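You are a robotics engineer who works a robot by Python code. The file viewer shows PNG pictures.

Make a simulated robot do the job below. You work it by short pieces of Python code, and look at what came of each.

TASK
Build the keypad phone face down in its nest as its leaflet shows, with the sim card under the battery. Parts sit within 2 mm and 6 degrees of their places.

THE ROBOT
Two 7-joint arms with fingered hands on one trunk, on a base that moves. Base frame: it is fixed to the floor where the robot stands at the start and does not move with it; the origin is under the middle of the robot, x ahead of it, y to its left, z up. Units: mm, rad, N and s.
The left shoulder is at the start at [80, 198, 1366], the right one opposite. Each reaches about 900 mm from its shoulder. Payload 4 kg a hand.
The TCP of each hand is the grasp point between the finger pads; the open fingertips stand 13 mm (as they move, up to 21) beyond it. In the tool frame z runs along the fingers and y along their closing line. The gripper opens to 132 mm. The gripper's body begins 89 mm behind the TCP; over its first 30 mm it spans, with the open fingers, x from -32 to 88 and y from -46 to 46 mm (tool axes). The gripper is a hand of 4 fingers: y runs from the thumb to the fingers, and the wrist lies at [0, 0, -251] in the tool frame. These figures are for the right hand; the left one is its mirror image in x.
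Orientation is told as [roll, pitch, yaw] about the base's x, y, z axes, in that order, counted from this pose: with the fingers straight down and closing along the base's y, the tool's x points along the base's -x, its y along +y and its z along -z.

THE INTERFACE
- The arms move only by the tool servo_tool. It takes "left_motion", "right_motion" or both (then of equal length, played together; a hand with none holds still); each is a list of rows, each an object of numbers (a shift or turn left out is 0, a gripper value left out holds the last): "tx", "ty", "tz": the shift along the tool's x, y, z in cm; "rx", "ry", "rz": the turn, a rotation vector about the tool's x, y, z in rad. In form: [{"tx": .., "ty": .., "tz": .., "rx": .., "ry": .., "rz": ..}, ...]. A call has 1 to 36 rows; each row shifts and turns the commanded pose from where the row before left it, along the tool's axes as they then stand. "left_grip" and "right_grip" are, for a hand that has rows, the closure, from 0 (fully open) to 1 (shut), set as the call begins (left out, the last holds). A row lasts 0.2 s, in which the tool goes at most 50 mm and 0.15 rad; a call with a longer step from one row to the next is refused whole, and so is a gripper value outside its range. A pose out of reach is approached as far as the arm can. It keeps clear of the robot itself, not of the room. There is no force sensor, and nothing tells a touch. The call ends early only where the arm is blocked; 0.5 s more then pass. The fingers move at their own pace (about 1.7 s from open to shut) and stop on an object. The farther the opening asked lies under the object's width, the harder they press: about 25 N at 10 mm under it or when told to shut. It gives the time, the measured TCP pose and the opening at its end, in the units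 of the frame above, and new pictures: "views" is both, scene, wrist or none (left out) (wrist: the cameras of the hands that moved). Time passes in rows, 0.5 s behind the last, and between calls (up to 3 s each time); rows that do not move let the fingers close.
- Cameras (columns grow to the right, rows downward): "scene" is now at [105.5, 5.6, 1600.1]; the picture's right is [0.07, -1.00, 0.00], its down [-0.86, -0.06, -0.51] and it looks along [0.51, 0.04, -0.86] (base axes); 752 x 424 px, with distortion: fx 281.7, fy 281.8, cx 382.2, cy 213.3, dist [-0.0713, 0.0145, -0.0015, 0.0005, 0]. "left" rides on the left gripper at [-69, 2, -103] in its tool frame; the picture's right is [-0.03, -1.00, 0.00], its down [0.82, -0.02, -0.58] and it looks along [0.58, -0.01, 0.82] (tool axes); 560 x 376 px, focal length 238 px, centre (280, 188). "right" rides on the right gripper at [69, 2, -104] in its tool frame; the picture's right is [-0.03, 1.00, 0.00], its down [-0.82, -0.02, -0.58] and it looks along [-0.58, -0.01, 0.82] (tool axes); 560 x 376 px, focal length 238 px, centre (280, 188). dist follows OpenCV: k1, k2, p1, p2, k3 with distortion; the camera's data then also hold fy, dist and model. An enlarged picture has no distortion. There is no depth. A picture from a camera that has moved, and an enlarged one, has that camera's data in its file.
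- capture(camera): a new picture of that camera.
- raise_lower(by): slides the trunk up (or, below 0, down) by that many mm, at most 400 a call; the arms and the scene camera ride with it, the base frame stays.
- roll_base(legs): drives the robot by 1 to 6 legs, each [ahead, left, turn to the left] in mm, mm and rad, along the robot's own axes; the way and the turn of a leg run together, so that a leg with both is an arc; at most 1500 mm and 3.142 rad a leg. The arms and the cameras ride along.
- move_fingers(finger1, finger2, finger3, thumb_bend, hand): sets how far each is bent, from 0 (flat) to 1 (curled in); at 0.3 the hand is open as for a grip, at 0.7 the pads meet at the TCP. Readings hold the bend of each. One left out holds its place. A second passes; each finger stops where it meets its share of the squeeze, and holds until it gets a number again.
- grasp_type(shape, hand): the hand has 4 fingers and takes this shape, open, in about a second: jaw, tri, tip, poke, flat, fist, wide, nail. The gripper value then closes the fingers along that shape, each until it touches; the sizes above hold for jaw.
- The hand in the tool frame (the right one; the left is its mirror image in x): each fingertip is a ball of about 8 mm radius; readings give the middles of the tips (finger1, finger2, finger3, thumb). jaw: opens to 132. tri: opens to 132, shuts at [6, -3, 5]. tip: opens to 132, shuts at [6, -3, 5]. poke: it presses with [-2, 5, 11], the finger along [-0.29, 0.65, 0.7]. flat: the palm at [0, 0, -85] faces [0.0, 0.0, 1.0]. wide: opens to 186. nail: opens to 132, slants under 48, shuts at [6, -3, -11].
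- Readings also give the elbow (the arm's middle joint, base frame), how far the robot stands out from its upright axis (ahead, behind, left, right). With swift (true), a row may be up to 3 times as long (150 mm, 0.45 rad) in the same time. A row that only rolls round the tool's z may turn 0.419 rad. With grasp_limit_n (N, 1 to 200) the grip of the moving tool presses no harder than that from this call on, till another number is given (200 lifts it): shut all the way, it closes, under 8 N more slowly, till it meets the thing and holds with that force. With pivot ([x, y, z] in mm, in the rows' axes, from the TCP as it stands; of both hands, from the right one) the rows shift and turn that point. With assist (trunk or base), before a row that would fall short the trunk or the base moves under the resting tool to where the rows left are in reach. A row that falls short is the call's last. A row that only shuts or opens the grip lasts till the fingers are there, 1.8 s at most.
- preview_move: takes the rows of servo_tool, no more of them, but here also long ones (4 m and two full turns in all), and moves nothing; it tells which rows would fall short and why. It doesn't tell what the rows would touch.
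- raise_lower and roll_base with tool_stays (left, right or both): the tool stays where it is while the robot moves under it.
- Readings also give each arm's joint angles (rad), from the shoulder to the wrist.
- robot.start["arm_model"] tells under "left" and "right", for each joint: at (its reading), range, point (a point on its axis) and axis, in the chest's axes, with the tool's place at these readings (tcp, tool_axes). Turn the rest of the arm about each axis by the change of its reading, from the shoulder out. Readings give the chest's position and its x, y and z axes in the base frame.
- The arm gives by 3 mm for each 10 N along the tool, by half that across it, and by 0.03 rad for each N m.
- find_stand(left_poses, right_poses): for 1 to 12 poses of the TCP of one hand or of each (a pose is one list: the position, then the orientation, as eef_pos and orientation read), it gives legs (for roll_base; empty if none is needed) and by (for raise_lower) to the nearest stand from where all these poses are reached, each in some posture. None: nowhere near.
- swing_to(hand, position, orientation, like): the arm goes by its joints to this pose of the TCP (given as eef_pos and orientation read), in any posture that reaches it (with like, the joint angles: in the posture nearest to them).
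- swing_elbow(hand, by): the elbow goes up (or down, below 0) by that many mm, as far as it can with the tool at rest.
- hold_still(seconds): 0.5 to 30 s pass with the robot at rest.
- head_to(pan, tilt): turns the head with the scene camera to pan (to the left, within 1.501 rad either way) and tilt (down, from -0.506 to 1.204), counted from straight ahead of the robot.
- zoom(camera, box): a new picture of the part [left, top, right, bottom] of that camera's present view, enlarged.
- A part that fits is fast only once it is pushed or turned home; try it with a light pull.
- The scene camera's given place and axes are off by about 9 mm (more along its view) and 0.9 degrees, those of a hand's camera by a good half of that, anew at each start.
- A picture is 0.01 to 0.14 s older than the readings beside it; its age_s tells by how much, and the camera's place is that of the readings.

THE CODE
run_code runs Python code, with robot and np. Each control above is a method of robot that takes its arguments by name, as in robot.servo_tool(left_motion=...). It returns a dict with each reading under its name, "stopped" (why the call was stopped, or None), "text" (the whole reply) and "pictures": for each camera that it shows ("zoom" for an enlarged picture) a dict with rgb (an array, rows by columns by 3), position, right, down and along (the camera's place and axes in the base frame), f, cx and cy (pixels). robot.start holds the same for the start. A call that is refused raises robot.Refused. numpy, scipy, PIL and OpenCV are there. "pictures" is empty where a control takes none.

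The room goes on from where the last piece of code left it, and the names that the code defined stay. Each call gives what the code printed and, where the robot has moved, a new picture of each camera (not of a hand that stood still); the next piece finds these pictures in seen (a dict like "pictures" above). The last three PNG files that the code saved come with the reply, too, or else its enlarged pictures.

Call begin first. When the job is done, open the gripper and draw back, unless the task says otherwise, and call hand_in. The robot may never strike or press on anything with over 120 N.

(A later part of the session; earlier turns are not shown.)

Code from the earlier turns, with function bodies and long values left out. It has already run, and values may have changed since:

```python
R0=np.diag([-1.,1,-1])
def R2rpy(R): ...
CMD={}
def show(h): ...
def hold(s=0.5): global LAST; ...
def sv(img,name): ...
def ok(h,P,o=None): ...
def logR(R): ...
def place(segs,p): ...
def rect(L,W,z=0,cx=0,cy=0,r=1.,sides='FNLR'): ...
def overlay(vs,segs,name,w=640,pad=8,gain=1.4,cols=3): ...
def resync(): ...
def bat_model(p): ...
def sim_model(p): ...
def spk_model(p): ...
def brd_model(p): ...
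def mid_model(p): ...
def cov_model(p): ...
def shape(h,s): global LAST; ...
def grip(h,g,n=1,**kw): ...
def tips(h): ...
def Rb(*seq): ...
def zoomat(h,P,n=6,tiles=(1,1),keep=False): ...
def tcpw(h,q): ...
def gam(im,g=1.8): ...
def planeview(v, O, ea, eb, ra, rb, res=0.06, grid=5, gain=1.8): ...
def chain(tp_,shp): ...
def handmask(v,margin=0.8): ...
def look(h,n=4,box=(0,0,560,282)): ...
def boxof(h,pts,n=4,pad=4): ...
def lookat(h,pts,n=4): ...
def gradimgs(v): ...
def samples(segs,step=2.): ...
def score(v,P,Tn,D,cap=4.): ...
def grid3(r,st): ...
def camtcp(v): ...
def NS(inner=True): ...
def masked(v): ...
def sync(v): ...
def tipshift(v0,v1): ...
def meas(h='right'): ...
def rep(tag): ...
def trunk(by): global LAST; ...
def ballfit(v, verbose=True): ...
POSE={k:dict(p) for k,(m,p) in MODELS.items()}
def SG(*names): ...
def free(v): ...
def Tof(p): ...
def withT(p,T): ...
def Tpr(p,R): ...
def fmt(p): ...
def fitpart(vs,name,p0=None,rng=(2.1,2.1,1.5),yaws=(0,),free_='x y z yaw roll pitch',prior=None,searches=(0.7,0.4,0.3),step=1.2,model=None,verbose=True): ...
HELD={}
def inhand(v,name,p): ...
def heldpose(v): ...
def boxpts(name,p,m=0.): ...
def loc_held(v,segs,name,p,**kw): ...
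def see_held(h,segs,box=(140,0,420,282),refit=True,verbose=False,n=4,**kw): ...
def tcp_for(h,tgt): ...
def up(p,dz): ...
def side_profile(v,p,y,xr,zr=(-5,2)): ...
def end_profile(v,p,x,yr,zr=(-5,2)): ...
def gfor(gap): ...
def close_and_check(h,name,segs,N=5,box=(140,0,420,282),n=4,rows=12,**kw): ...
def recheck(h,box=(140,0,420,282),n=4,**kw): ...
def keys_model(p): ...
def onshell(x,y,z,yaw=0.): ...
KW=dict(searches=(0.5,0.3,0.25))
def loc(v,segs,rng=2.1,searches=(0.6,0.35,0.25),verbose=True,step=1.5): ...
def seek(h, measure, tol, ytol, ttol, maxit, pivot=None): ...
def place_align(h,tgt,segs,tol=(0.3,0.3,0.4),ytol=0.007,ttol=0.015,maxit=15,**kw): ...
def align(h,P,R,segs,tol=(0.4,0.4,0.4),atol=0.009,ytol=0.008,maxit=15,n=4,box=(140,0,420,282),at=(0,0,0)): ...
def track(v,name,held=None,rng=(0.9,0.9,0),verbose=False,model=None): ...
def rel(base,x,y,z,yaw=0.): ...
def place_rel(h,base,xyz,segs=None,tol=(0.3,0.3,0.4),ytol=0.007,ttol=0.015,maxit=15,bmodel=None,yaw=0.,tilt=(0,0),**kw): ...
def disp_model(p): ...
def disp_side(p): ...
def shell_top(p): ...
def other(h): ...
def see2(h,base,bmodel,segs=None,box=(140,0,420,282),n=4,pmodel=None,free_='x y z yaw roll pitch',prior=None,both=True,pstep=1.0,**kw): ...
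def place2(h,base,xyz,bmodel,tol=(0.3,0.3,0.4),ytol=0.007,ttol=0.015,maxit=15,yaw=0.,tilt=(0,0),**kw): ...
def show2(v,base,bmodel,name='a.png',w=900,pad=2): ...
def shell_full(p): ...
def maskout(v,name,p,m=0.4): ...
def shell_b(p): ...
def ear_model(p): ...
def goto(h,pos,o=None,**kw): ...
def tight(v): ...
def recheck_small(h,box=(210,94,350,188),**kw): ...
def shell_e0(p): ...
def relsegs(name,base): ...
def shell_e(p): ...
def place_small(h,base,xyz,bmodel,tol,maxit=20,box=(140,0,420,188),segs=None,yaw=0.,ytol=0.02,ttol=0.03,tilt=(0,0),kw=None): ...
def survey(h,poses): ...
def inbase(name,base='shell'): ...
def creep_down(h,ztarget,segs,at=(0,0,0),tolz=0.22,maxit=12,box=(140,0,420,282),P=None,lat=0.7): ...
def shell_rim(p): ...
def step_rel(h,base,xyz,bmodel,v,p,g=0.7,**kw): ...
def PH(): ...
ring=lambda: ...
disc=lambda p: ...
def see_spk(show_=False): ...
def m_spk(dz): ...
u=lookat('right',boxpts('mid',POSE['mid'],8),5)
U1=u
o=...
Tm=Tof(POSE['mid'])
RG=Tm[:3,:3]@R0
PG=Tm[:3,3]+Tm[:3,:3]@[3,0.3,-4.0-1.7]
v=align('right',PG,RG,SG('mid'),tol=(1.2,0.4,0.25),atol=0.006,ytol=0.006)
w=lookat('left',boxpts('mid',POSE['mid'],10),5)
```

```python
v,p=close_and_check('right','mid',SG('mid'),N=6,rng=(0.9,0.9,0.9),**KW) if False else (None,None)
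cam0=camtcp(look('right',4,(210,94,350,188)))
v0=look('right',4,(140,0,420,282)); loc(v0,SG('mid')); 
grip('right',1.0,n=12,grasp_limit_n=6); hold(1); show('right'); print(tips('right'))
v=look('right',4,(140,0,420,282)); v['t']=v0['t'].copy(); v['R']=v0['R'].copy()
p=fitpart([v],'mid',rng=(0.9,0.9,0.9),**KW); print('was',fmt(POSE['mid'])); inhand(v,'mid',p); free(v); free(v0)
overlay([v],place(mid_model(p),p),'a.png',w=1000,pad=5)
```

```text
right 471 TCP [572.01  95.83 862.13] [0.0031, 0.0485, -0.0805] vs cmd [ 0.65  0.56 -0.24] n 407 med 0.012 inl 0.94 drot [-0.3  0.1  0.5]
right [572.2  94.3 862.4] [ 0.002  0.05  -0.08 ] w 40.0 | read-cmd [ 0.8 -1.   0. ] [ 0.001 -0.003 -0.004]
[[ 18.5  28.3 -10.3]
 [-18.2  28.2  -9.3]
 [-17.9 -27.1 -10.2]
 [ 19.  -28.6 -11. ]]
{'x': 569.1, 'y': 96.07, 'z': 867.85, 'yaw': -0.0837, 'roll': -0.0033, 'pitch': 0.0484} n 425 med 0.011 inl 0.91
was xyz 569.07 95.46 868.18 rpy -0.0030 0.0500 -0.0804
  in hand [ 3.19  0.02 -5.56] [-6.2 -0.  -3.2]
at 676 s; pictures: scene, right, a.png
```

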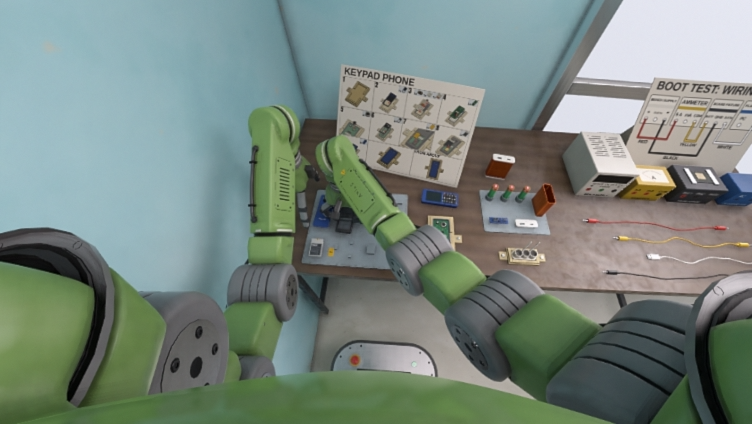

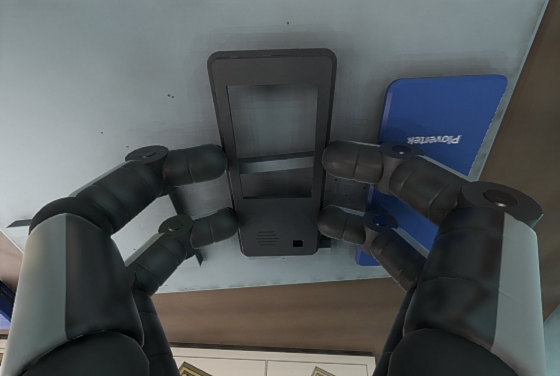

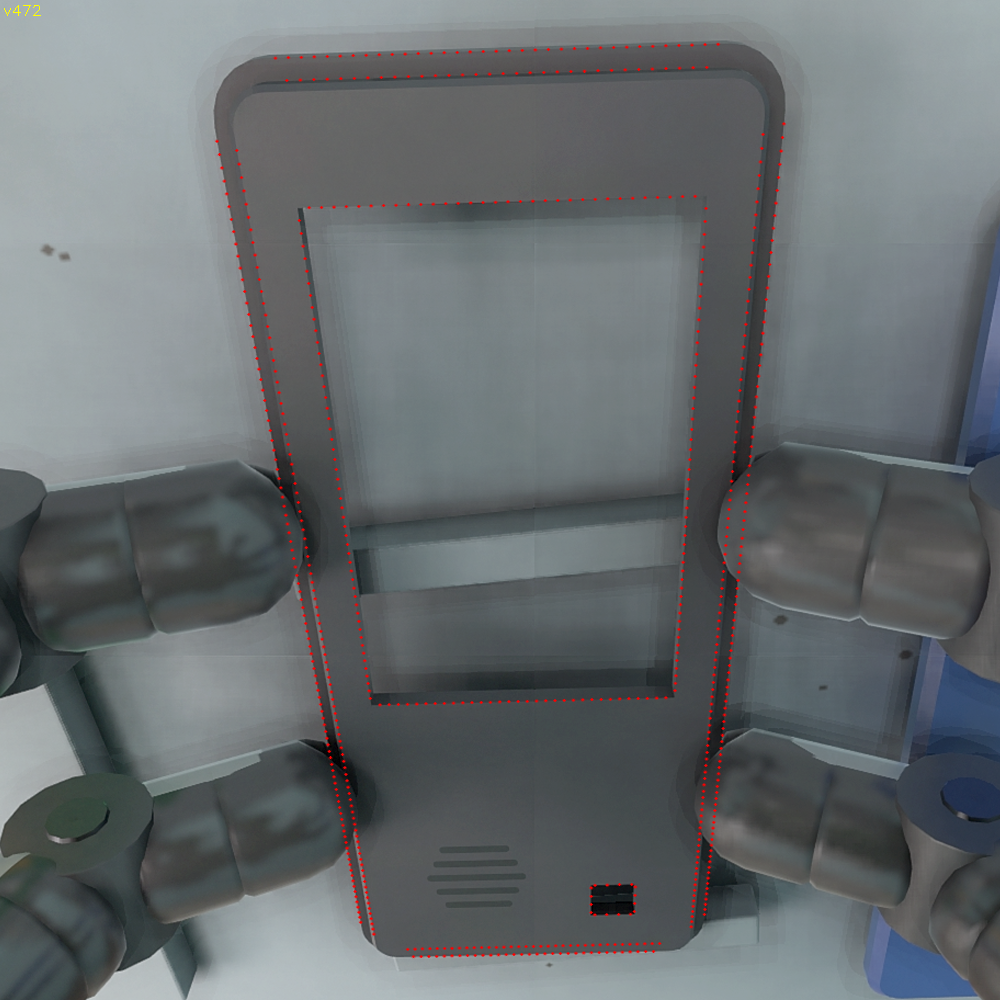

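```python
goto('right',CMD['right'][0]+[-0.3,0,4],step=1.5,quiet=True,settle=3); v,p=recheck('right',**KW)
goto('right',CMD['right'][0]+[0,0,12],step=3,quiet=True,settle=3); v,p=recheck('right',**KW); show('right')
overlay([v],place(mid_model(p),p),'a.png',w=800,pad=5)
```

```text
{'x': 570.04, 'y': 95.5, 'z': 871.63, 'yaw': -0.084, 'roll': -0.0042, 'pitch': 0.05} n 422 med 0.012 inl 0.91
  in hand [ 3.2   0.01 -5.52] [-5.8 -0.6 -3.2]
{'x': 568.41, 'y': 95.18, 'z': 883.63, 'yaw': -0.0837, 'roll': -0.004, 'pitch': 0.0478} n 423 med 0.013 inl 0.92
  in hand [ 3.19  0.01 -5.51] [-6.2 -0.5 -3.3]
right [570.7  95.2 877.5] [ 0.002  0.049 -0.08 ] w 39.6 | read-cmd [-0.4 -0.1 -0.9] [ 0.001 -0.004 -0.004]
at 679 s; pictures: scene, right, a.png
```

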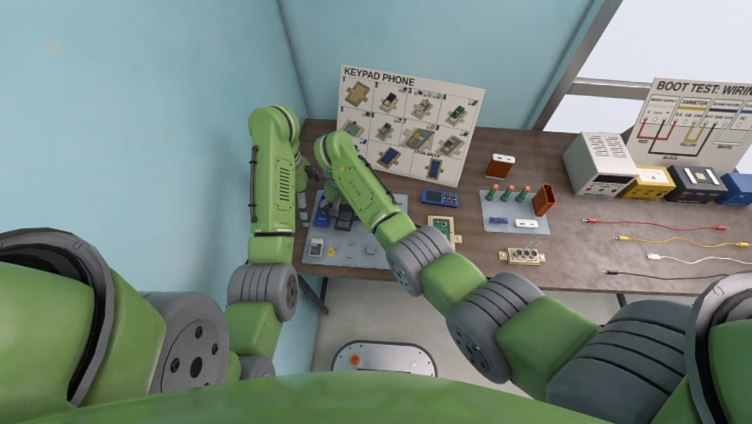

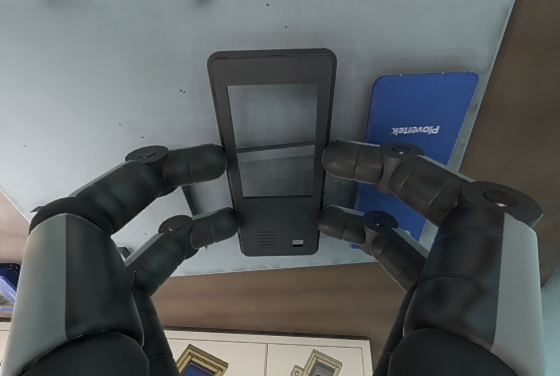

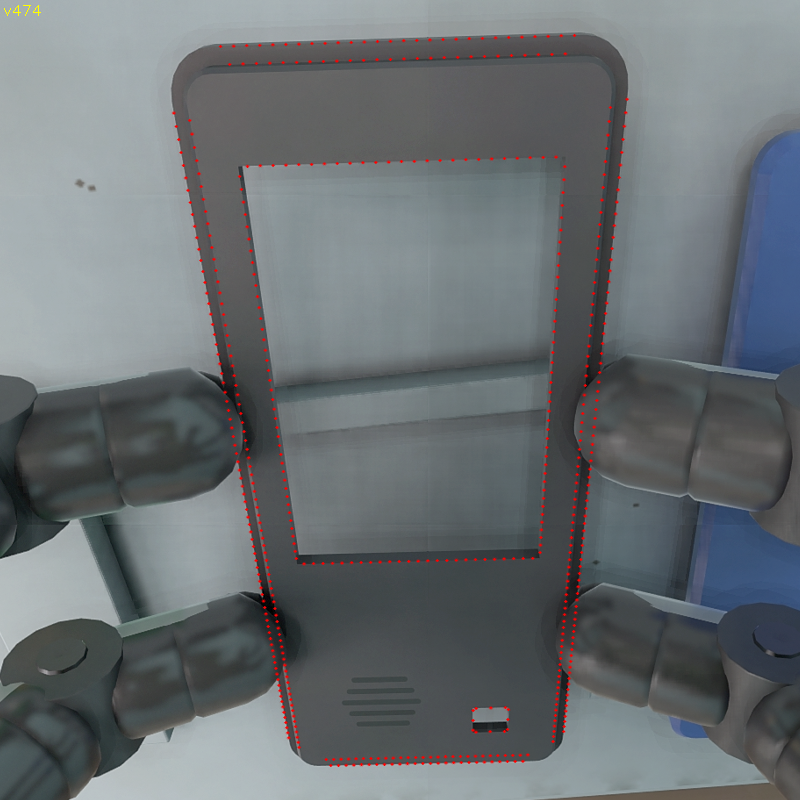

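```python
goto('right',CMD['right'][0]+[0,0,25],step=5,quiet=True)
TG=rel('shell',0,0,866.45+4.9-POSE['shell']['z']); Pt,Rt=tcp_for('right',TG); print(Pt,R2rpy(Rt))
goto('right',[550,0,915],Rt,step=8,astep=0.02,quiet=True)
goto('right',[Pt[0],Pt[1],935],Rt,step=8,quiet=True,settle=3); v,p=recheck('right',**KW)
goto('left',[560,60,945],Rb(('z',1.57),('x',-0.2)),quiet=True)
goto('left',[527,-20,895],Rb(('z',1.57),('x',-0.45)),quiet=True); hold(); show('left')
w=lookat('left',np.concatenate([SG('nesto').reshape(-1,3),boxpts('mid',p,3)]),5); loc(w,PH(),rng=4.2)
q=fitpart([w],'mid',p,free_='x y z'); print(w['t'])
o=planeview(w,[q['x'],q['y']+24,q['z']],np.array([1.,0,0]),np.array([0,0,-1.]),(-62,62),(-10,14),res=0.07,grid=5,gain=2.0)
sv(o,'a.png'); sv(gam(w['img'],1.6),'b.png'); W1=w; Q1=q
```

```text
[ 527.435 -184.036  865.843] [0.006 0.001 0.003]
{'x': 521.71, 'y': -185.66, 'z': 942.08, 'yaw': -0.0004, 'roll': -0.0044, 'pitch': -0.0071} n 423 med 0.013 inl 0.91
  in hand [ 3.16  0.1  -5.64] [-9.4 -3.7 -2.4]
left [528.9 -18.6 892.8] [0.    0.451 1.571] w 131.9 | read-cmd [ 1.9  1.4 -2.2] [-0.001  0.     0.001]
left 476 TCP [529.2  -18.31 893.47] [-0.0003, 0.4525, 1.5706] vs cmd [ 2.2   1.69 -1.53] n 1011 med 0.103 inl 0.54 drot [-0.3 -0.3  0.5]
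{'x': 521.15, 'y': -187.79, 'z': 942.31} n 333 med 0.094 inl 0.57
[530.468  94.202 959.916]
at 693 s; pictures: scene, right, left, a.png, b.png
```

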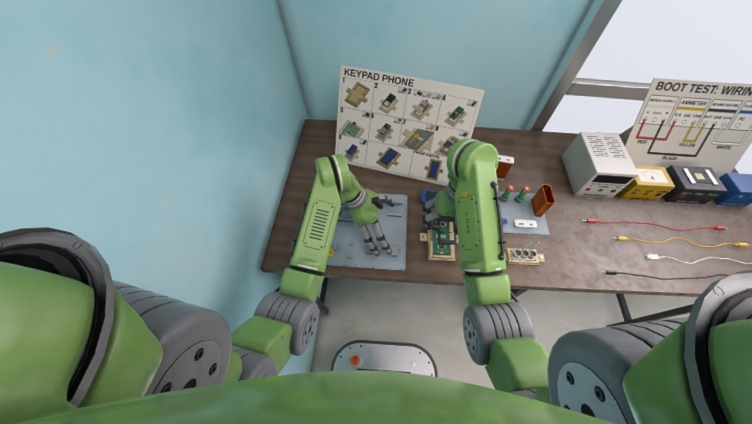

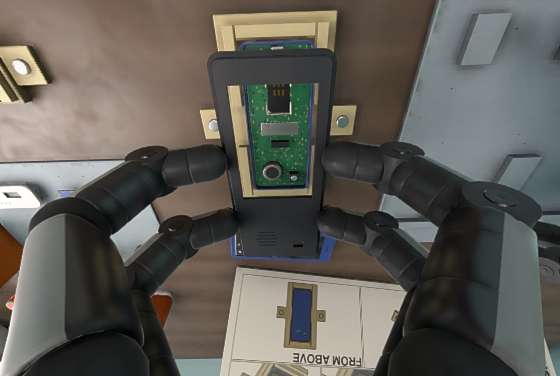

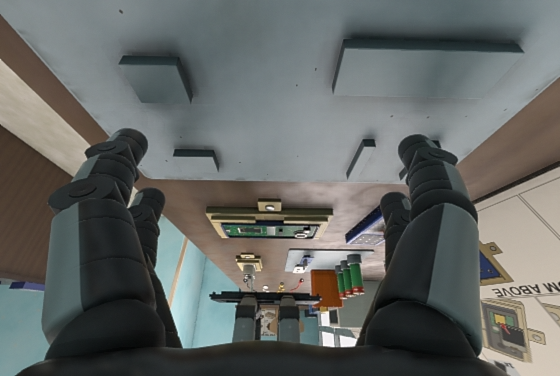

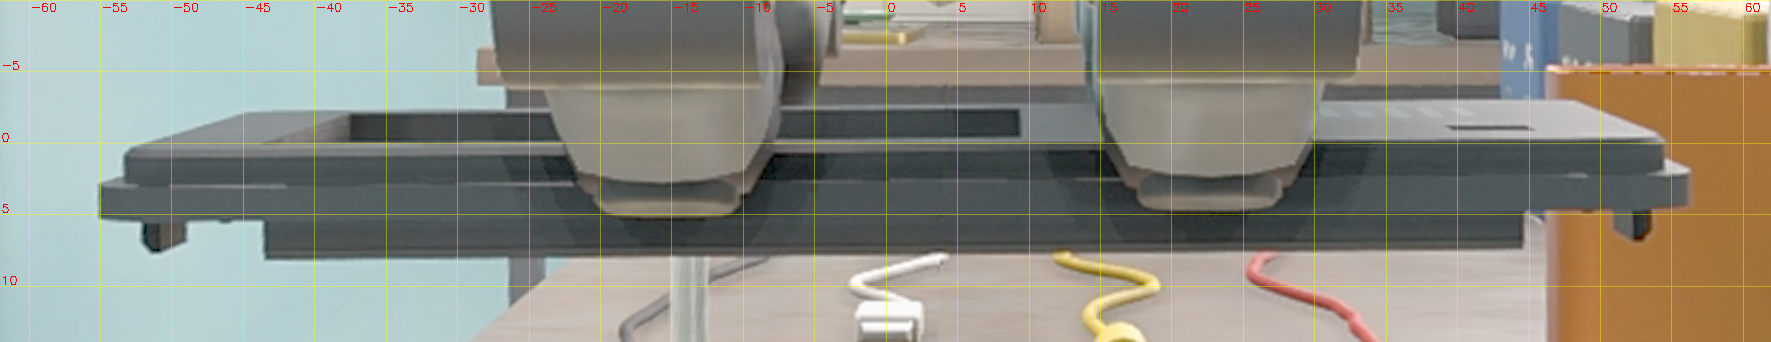

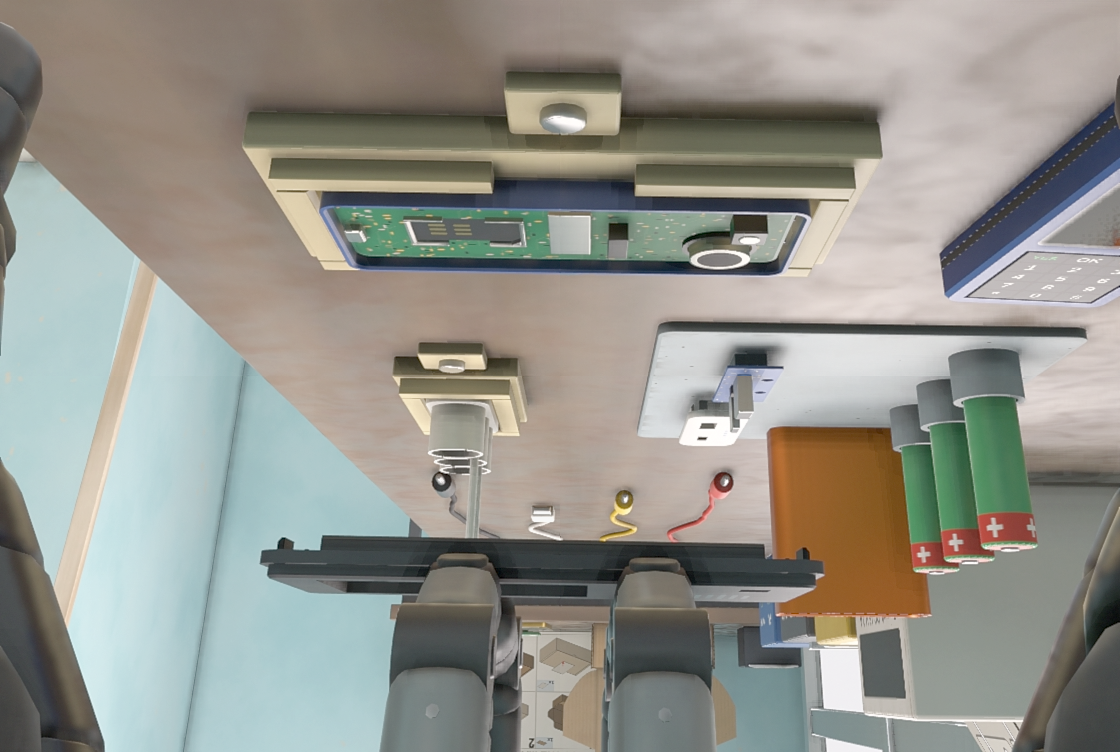

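```python
free(W1)
Pt,Rt=tcp_for('right',TG)
goto('right',[Pt[0]+1,Pt[1],Pt[2]+14],Rt,step=6,quiet=True,settle=3)
goto('left',[525,-50,905],Rb(('z',1.57),('x',-0.45)),quiet=True); hold()
HZ=866.45+4.9-POSE['shell']['z']
v,p=see2('right','shell',shell_rim,**KW); print(fmt(p),fmt(POSE['shell']),v['inl'],v['w']['inl'],v['slip'])
show2(v,'shell',shell_rim)
```

```text
base moved [-0.621  0.363  0.002]
xyz 523.12 -184.94 886.51 rpy -0.0079 -0.0055 0.0000 xyz 523.63 -183.71 859.65 rpy 0.0000 0.0000 0.0015 0.9922480620155039 0.7288888888888889 (array([ 0.019,  0.044, -0.006]), array([-0.003,  0.001,  0.   ]))
at 697 s; pictures: scene, right, left, a.png
```

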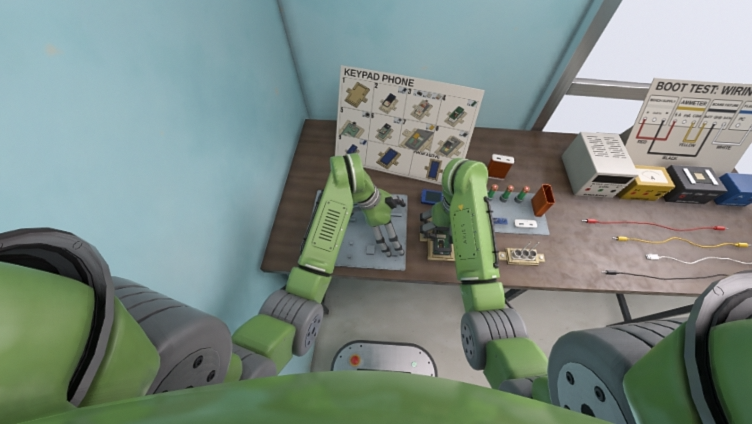

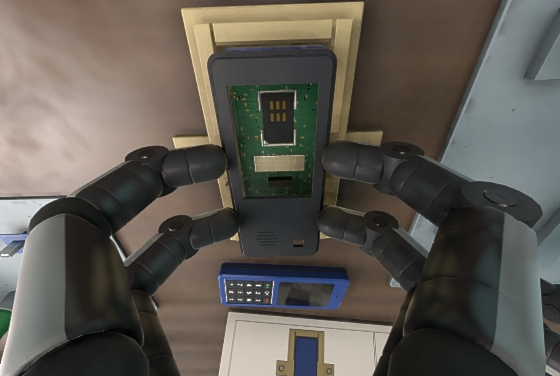

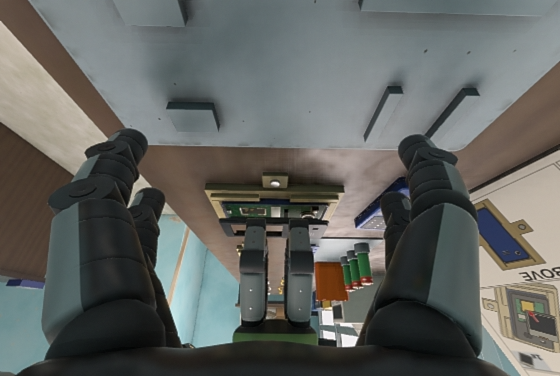

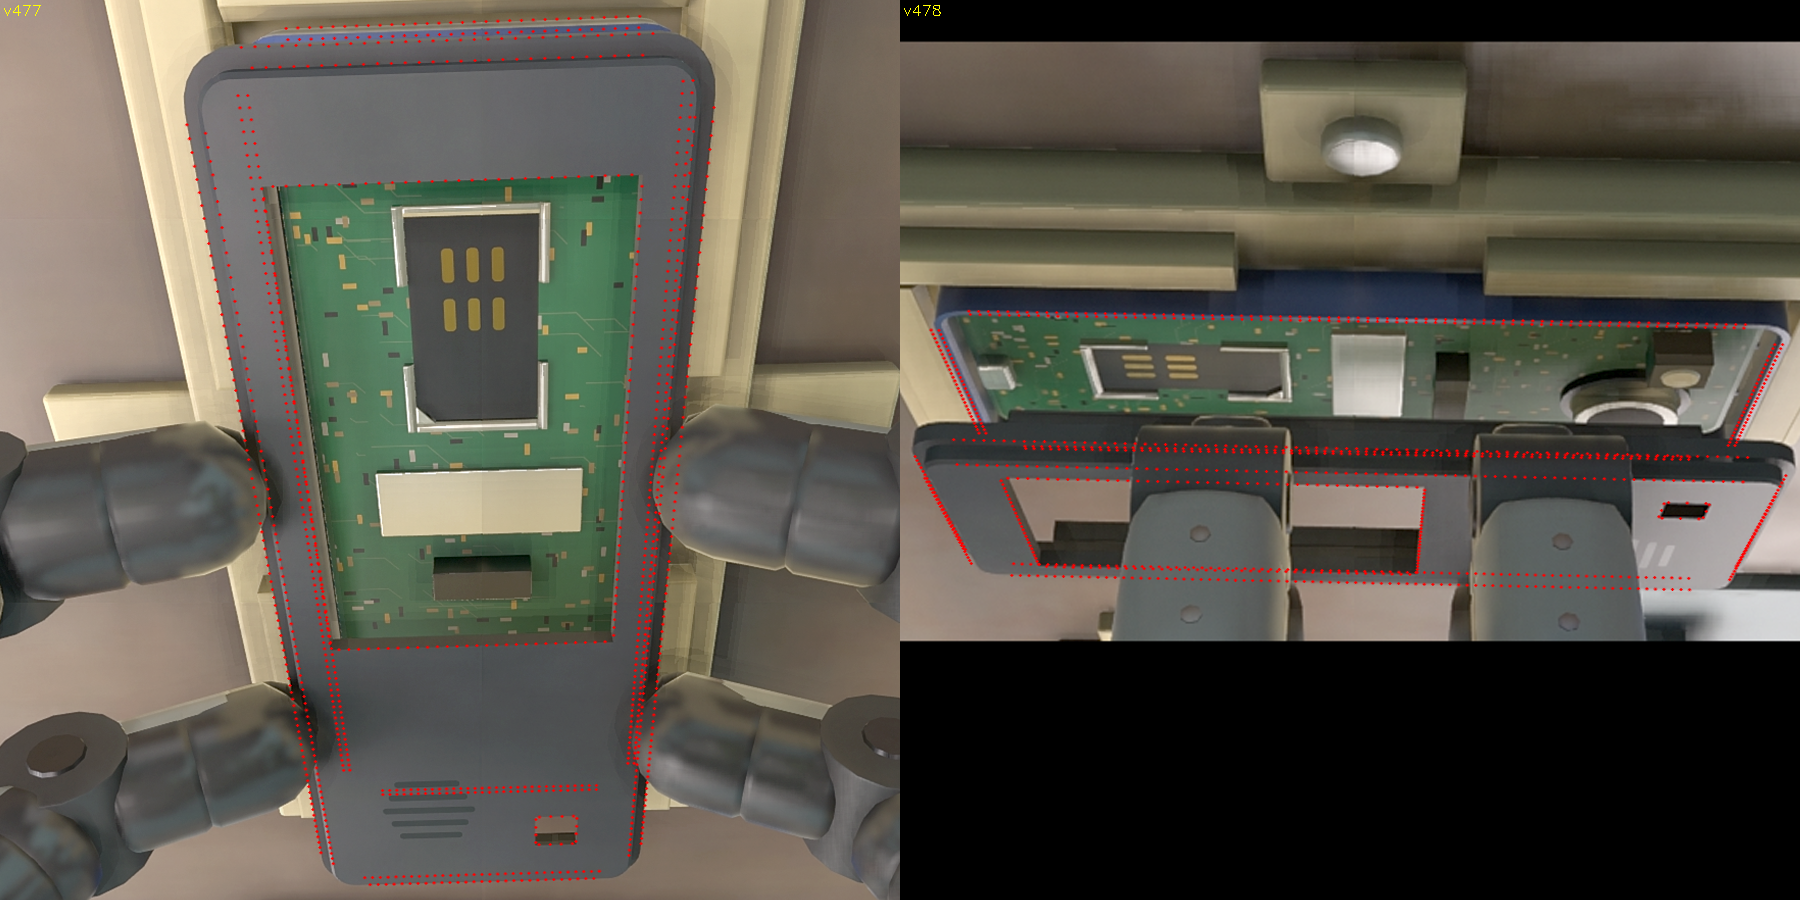

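```python
POSE['shell'].update(x=524.249,y=-184.073,yaw=0.0)
def see_mid(show_=False):
    name,T=HELD['right']
    v=look('right',4,(140,0,420,282)); loc_held(v,SG('nesto'),name,heldpose(v),verbose=show_); p=heldpose(v)
    w=lookat('left',SG('nesto'),5); loc_held(w,SG('nesto'),name,p,verbose=show_)
    p=fitpart([v],name,p,rng=(0.6,0.6,0.6),verbose=show_,**KW)
    T2=np.linalg.inv(Tpr(*camtcp(v)))@Tof(p); v['slip']=(T2[:3,3]-T[:3,3],logR(T[:3,:3].T@T2[:3,:3])); HELD['right']=(name,T2)
    inner=lambda b: rect(b['Ls'],b['Ws'],b['hs'],b['xs'])+rect(b['Lh'],b['Wh'],b['hh'],b['xh'],sides='FN',r=2)+[[(b['xh']+sx*6,sy*b['Wh']/2,b['hh']),(b['xh']+sx*13,sy*b['Wh']/2,b['hh'])] for sy in (1,-1) for sx in (1,-1)]
    q=fitpart([v],'board',rng=(0.6,0.6,0),free_='x y yaw',verbose=False,model=inner,**KW)
    v['db']=np.array([q[k]-POSE['board'][k] for k in ('x','y','yaw')]); print('     board shift',v['db'].round(3))
    v['part']=p; v['w']=w; free(v); free(w); return v,p
def m_mid(dz):
    def m():
        v,p=see_mid(); tgt=rel('shell',0,0,HZ+dz)
        return v,Tof(tgt)[:3,3]-Tof(p)[:3,3],logR(Tof(tgt)[:3,:3]@Tof(p)[:3,:3].T),Tof(p)[:3,3]
    return m
v=seek('right',m_mid(5.0),(0.3,0.3,0.5),0.005,0.008,14); show2(v,'shell',shell_rim)
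```

```text
board shift [-0.034  0.008  0.002]
  0 err [  1.11   0.88 -10.18] [6.1 5.  0. ] inl 0.99 [-0.02 -0.01 -0.02] [ 1.87  0.51 -0.02]
     board shift [ 0.036 -0.004  0.002]
  1 err [-1.91  0.04 -0.19] [-3.4 -5.2 -0.1] inl 0.95 [-0.    0.01 -0.01] [-0.4   0.3  -0.04]
     board shift [0.011 0.018 0.002]
  2 err [-0.26 -0.63  0.47] [-1.8 -5.  -0.3] inl 0.97 [ 0.01  0.   -0.01] [-0.46  0.12 -0.02]
     board shift [0.013 0.025 0.002]
  3 err [-0.22 -0.41  0.35] [-1.4 -5.2 -0.2] inl 0.95 [ 0.   -0.   -0.01] [-0.28  0.12  0.01]
     board shift [0.012 0.031 0.002]
  4 err [-0.15 -0.21  0.02] [-1.9 -5.1 -0.1] inl 0.96 [-0.   -0.    0.01] [ 0.47 -0.11  0.  ]
at 701 s; pictures: scene, right, a.png
```

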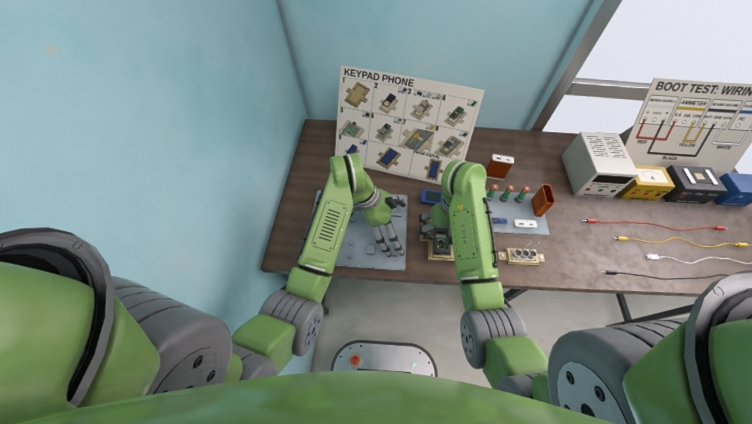

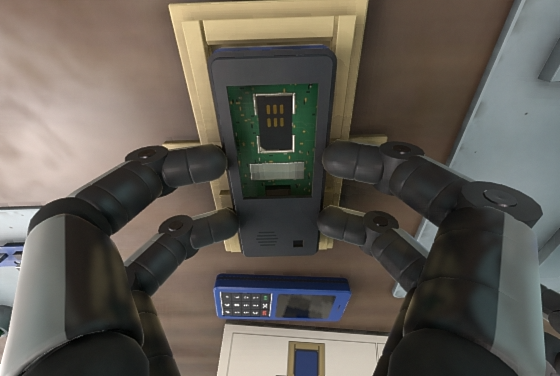

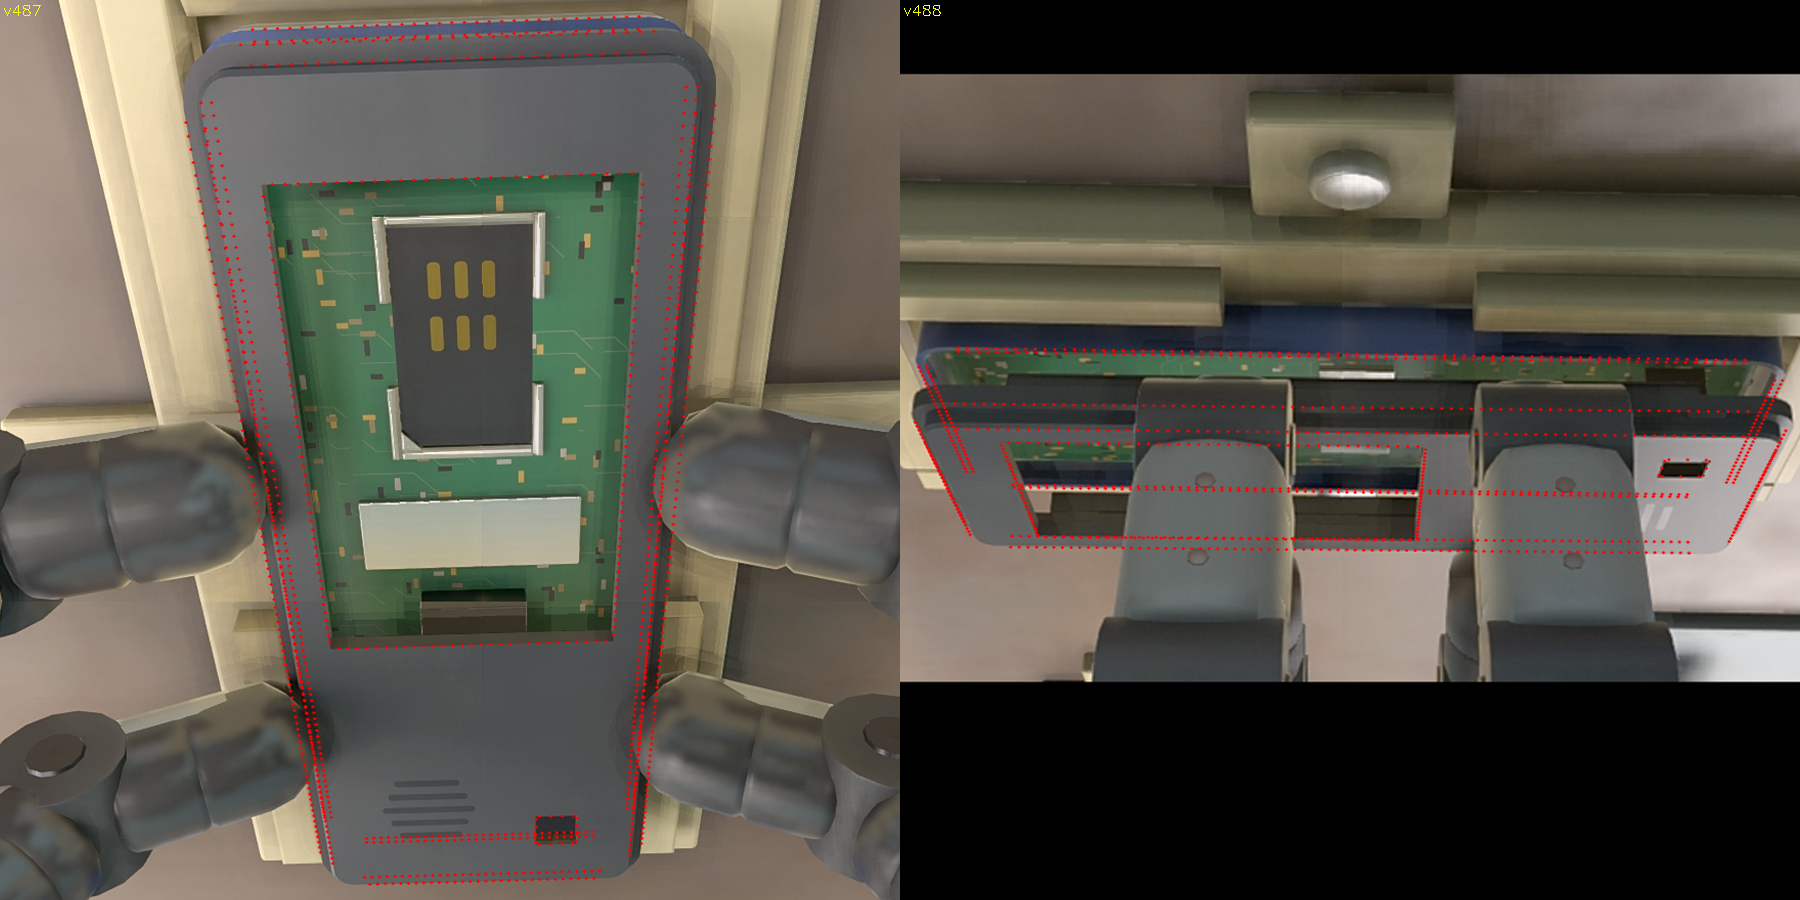

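```python
MX=-0.45
def m_mid(dz):
    def m():
        v,p=see_mid(); tgt=rel('shell',MX,0,HZ+dz)
        return v,Tof(tgt)[:3,3]-Tof(p)[:3,3],logR(Tof(tgt)[:3,:3]@Tof(p)[:3,:3].T),Tof(p)[:3,3]
    return m
v=seek('right',m_mid(3.9),(0.3,0.3,0.45),0.005,0.008,14)
def sideview(w,name='b.png'):
    s=POSE['shell']; o=planeview(w,[s['x'],s['y']+24,866.45],np.array([1.,0,0]),np.array([0,0,-1.]),(-62,62),(-16,8),res=0.07,grid=5,gain=2.0); sv(o,name)
sideview(v['w'])
```

```text
board shift [0.011 0.031 0.002]
  0 err [-0.6  -0.21 -1.08] [-1.9 -5.1 -0.1] inl 0.96 [ 0. -0. -0.] [-0.01  0.   -0.  ]
     board shift [ 0.005 -0.021  0.001]
  1 err [ 0.29  1.19 -0.25] [-3.9  1.6  0.2] inl 0.99 [-0.01 -0.    0.01] [ 0.99 -0.05 -0.02]
     board shift [-0.026  0.032  0.002]
  2 err [ 0.54  0.26 -0.  ] [ 6.4  1.7 -0.1] inl 0.98 [ 0.01  0.   -0.  ] [-0.7   0.04  0.11]
     board shift [-0.022  0.039  0.002]
  3 err [ 0.51  0.37 -0.03] [ 6.2  1.8 -0.1] inl 0.98 [-0.  0.  0.] [ 0.16 -0.04 -0.01]
     board shift [0.004 0.026 0.002]
  4 err [-0.48 -0.52 -0.38] [-2.6  0.1  0. ] inl 0.98 [ 0.    0.   -0.01] [-0.68  0.18 -0.02]
     board shift [0.008 0.017 0.002]
  5 err [ 0.17 -0.2  -0.41] [-1.2 -1.9 -0.2] inl 0.98 [-0.    0.01  0.03] [-1.38  1.95  0.13]
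at 706 s; pictures: scene, b.png
```

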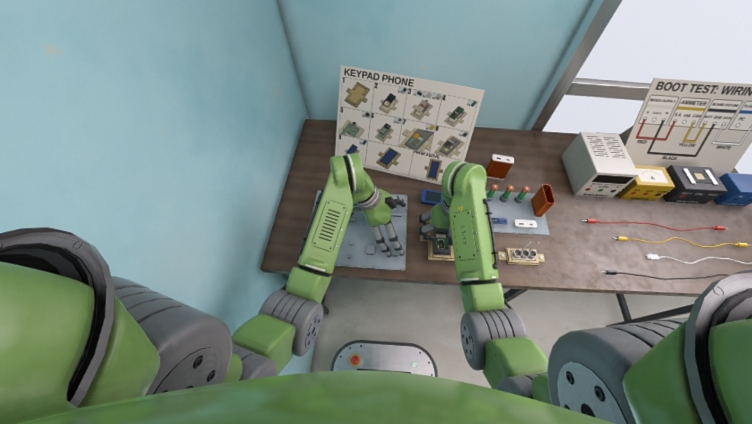

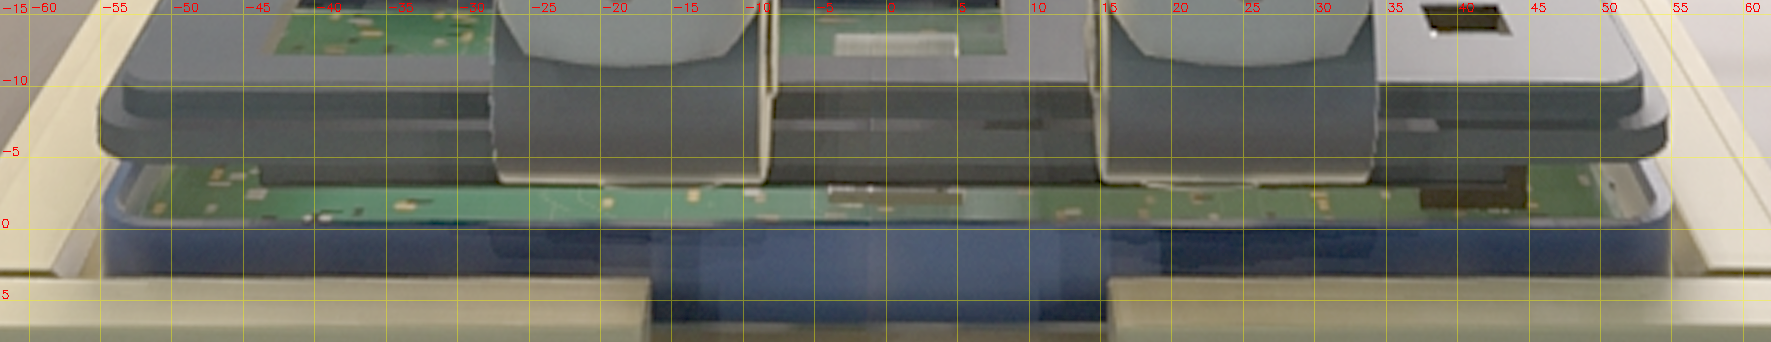

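```python
MX=-0.3
def down_mid(dz,g=0.6):
    global v
    p=v['part']; t=rel('shell',MX,0,HZ+dz); e=Tof(t)[:3,3]-Tof(p)[:3,3]
    goto('right',CMD['right'][0]+e*[g,g,1],step=1.0,quiet=True,settle=3)
    v,p=see_mid(); t=rel('shell',MX,0,HZ); print('off seat',(Tof(p)[:3,3]-Tof(t)[:3,3]).round(2),(logR(Tof(p)[:3,:3])*1e3).round(1),'slip',v['slip'][0].round(2),(v['slip'][1]*1e3).round(1))
down_mid(2.7); down_mid(1.5)
sideview(v['w'])
```

```text
board shift [-0.006  0.013  0.002]
off seat [-0.41 -0.18  2.83] [1.2 2.6 0.2] slip [-0.    0.    0.01] [-0.4 -0.1  0.1]
     board shift [-0.287  0.069  0.002]
off seat [-0.75  0.52  1.35] [1.2 2.3 0.3] slip [ 0. -0.  0.] [ 0.5 -0.  -0. ]
at 708 s; pictures: scene, b.png
```

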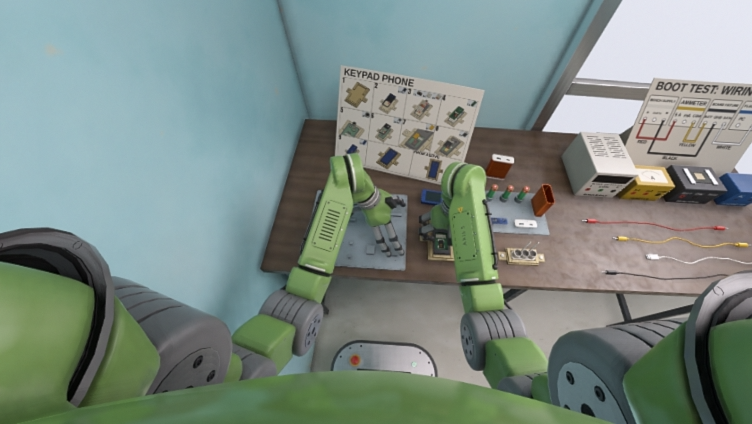

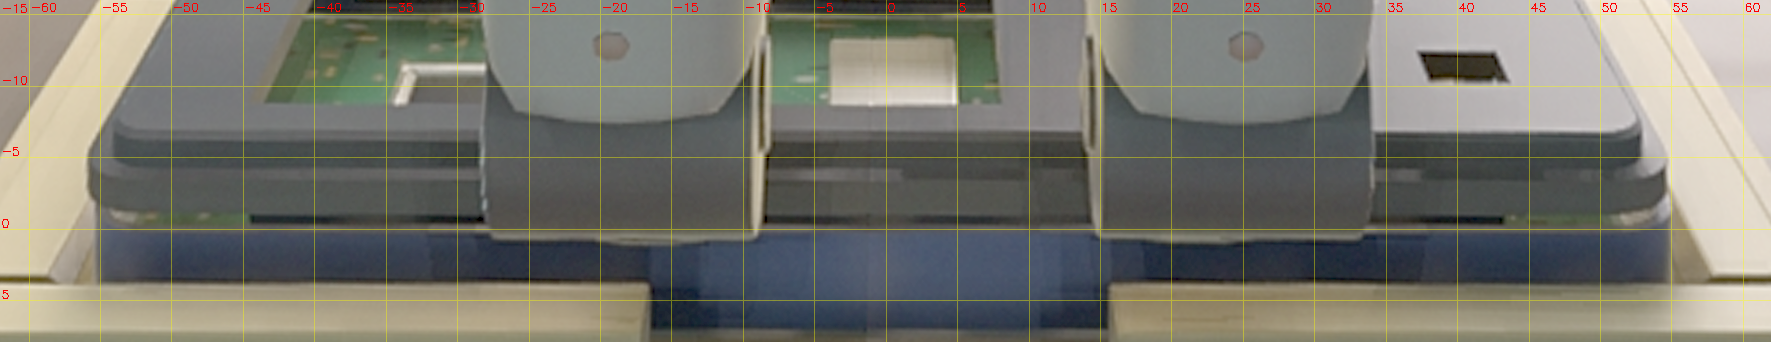

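```python
down_mid(0.3,g=0.5); sideview(v['w'])
```

```text
board shift [-0.276 -0.008  0.002]
off seat [0.1  0.34 0.24] [2.1 1.8 0.5] slip [-0.01  0.    0.01] [ 0.  -0.   0.1]
at 709 s; pictures: scene, b.png
```

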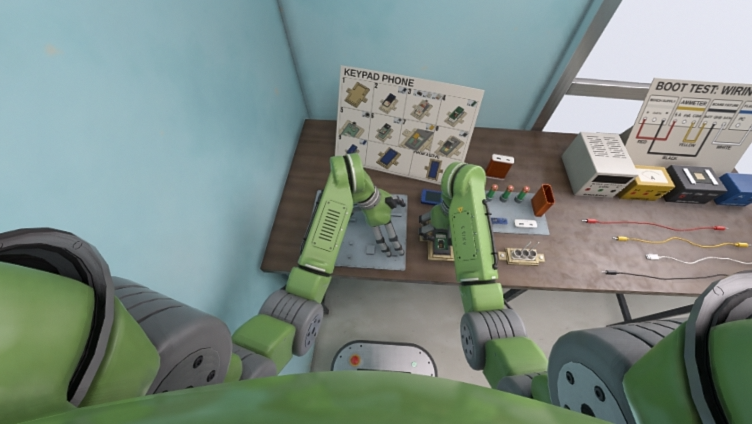

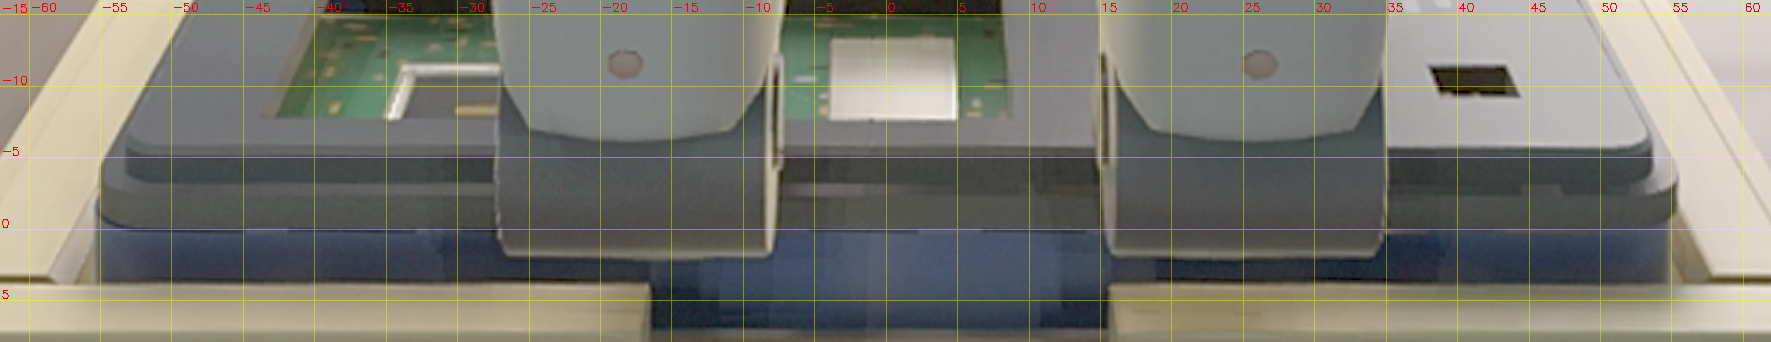

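```python
POSE['mid']=dict(v['part']); HELD.pop('right',None)
grip('right',gfor(55),n=6); hold(0.6)
goto('right',CMD['right'][0]+[0,0,14],step=3,quiet=True,settle=3)
def see_part(name,both=True,free_='x y z yaw roll pitch',model=None,verbose=True):
    v=look('right',4,(140,0,420,282)); loc_held(v,SG('nesto'),name,POSE[name],verbose=False)
    w=lookat('left',SG('nesto'),5); loc_held(w,SG('nesto'),name,POSE[name],verbose=False)
    p=fitpart([v],name,rng=(0.6,0.6,0.6),verbose=verbose,free_=free_,model=model,**KW)
    v['w']=w; v['part']=p; free(v); free(w); return v,p
v,p=see_part('mid'); POSE['mid']=p; sideview(v['w']); show('right')
```

```text
{'x': 524.09, 'y': -183.84, 'z': 871.31, 'yaw': 0.0005, 'roll': -0.0014, 'pitch': 0.003} n 505 med 0.017 inl 0.93
right [ 528.4 -184.4  879.3] [0.015 0.003 0.001] w 48.4 | read-cmd [-0.6 -1.   0.9] [ 0.003  0.002 -0.001]
at 714 s; pictures: scene, right, b.png
```

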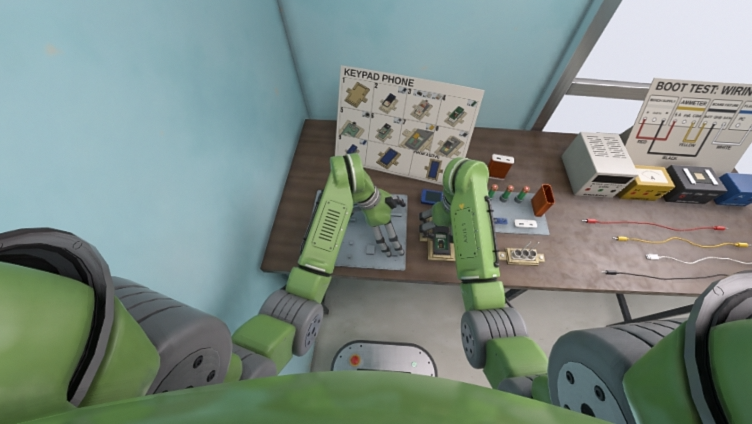

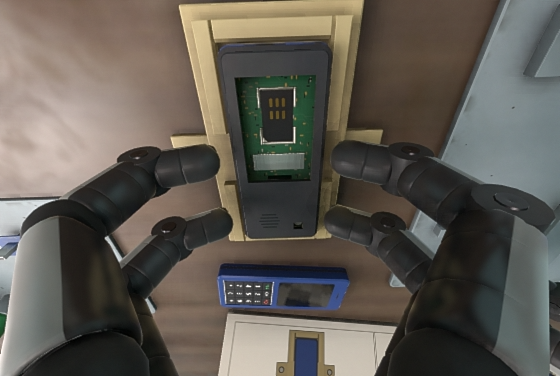

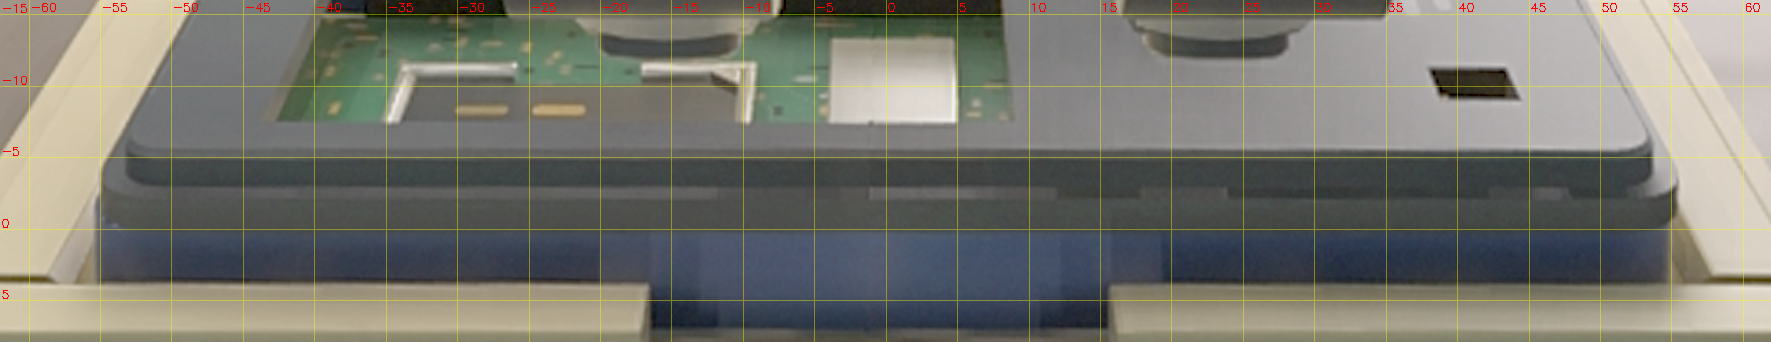

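```python
grip('right',gfor(36),n=6,grasp_limit_n=60)
PM=np.array([POSE['mid']['x']+0.3,POSE['mid']['y']+0.3,871.31-1.7])
v=align('right',PM+[0,0,2.0],[0,0,0],SG('nesto'),tol=(1.0,0.5,0.5),atol=0.008,ytol=0.008)
z0=CMD['right'][0][2]-(camtcp(v)[0][2]-PM[2]); 
def press_step(d):
    c=CMD['right'][0].copy(); c[2]=z0-d; goto('right',c,step=1.0,quiet=True,settle=3)
    v,p=see_part('mid',verbose=False); tz=camtcp(v)[0]
    print('cmd depth',d,'tcp',(tz-PM).round(2),'est N %.1f'%((d+tz[2]-PM[2])/0.3),'mid',fmt(p),'tips',tips('right').round(1).tolist()); return v,p
for d in (0.5,3,6): v,p=press_step(d)
sideview(v['w'])
```

```text
0 err [-3.32  1.38 -8.24] [-14.3  -3.9  -2. ] inl 0.88
  1 err [ 0.79 -0.04  0.83] [-0.5  3.6  6.7] inl 0.96
  2 err [ 0.03  0.62 -0.08] [4.5 7.1 1.4] inl 0.95
  3 err [ 0.    0.61 -0.06] [4.5 7.2 1.2] inl 0.96
  4 err [ 0.06 -0.33 -0.26] [ 6.3 -7.1  1.4] inl 0.97
cmd depth 0.5 tcp [-0.22  0.73 -0.45] est N 0.2 mid xyz 523.96 -183.60 871.31 rpy -0.0000 0.0022 -0.0002 tips [[17.7, 22.0, -10.9], [-18.7, 21.5, -11.3], [-18.2, -21.6, -11.7], [18.4, -22.2, -11.4]]
cmd depth 3 tcp [-0.01  0.93 -1.1 ] est N 6.3 mid xyz 524.07 -183.62 871.29 rpy 0.0000 0.0022 0.0001 tips [[17.7, 22.0, -10.9], [-18.7, 21.5, -11.3], [-18.2, -21.6, -11.7], [18.4, -22.2, -11.4]]
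cmd depth 6 tcp [ 0.84  1.57 -0.97] est N 16.8 mid xyz 523.70 -184.03 871.31 rpy -0.0008 0.0033 -0.0000 tips [[17.7, 22.0, -10.9], [-18.1, 21.2, -11.1], [-18.2, -21.6, -11.7], [18.4, -22.2, -11.4]]
at 724 s; pictures: scene, right, b.png
```

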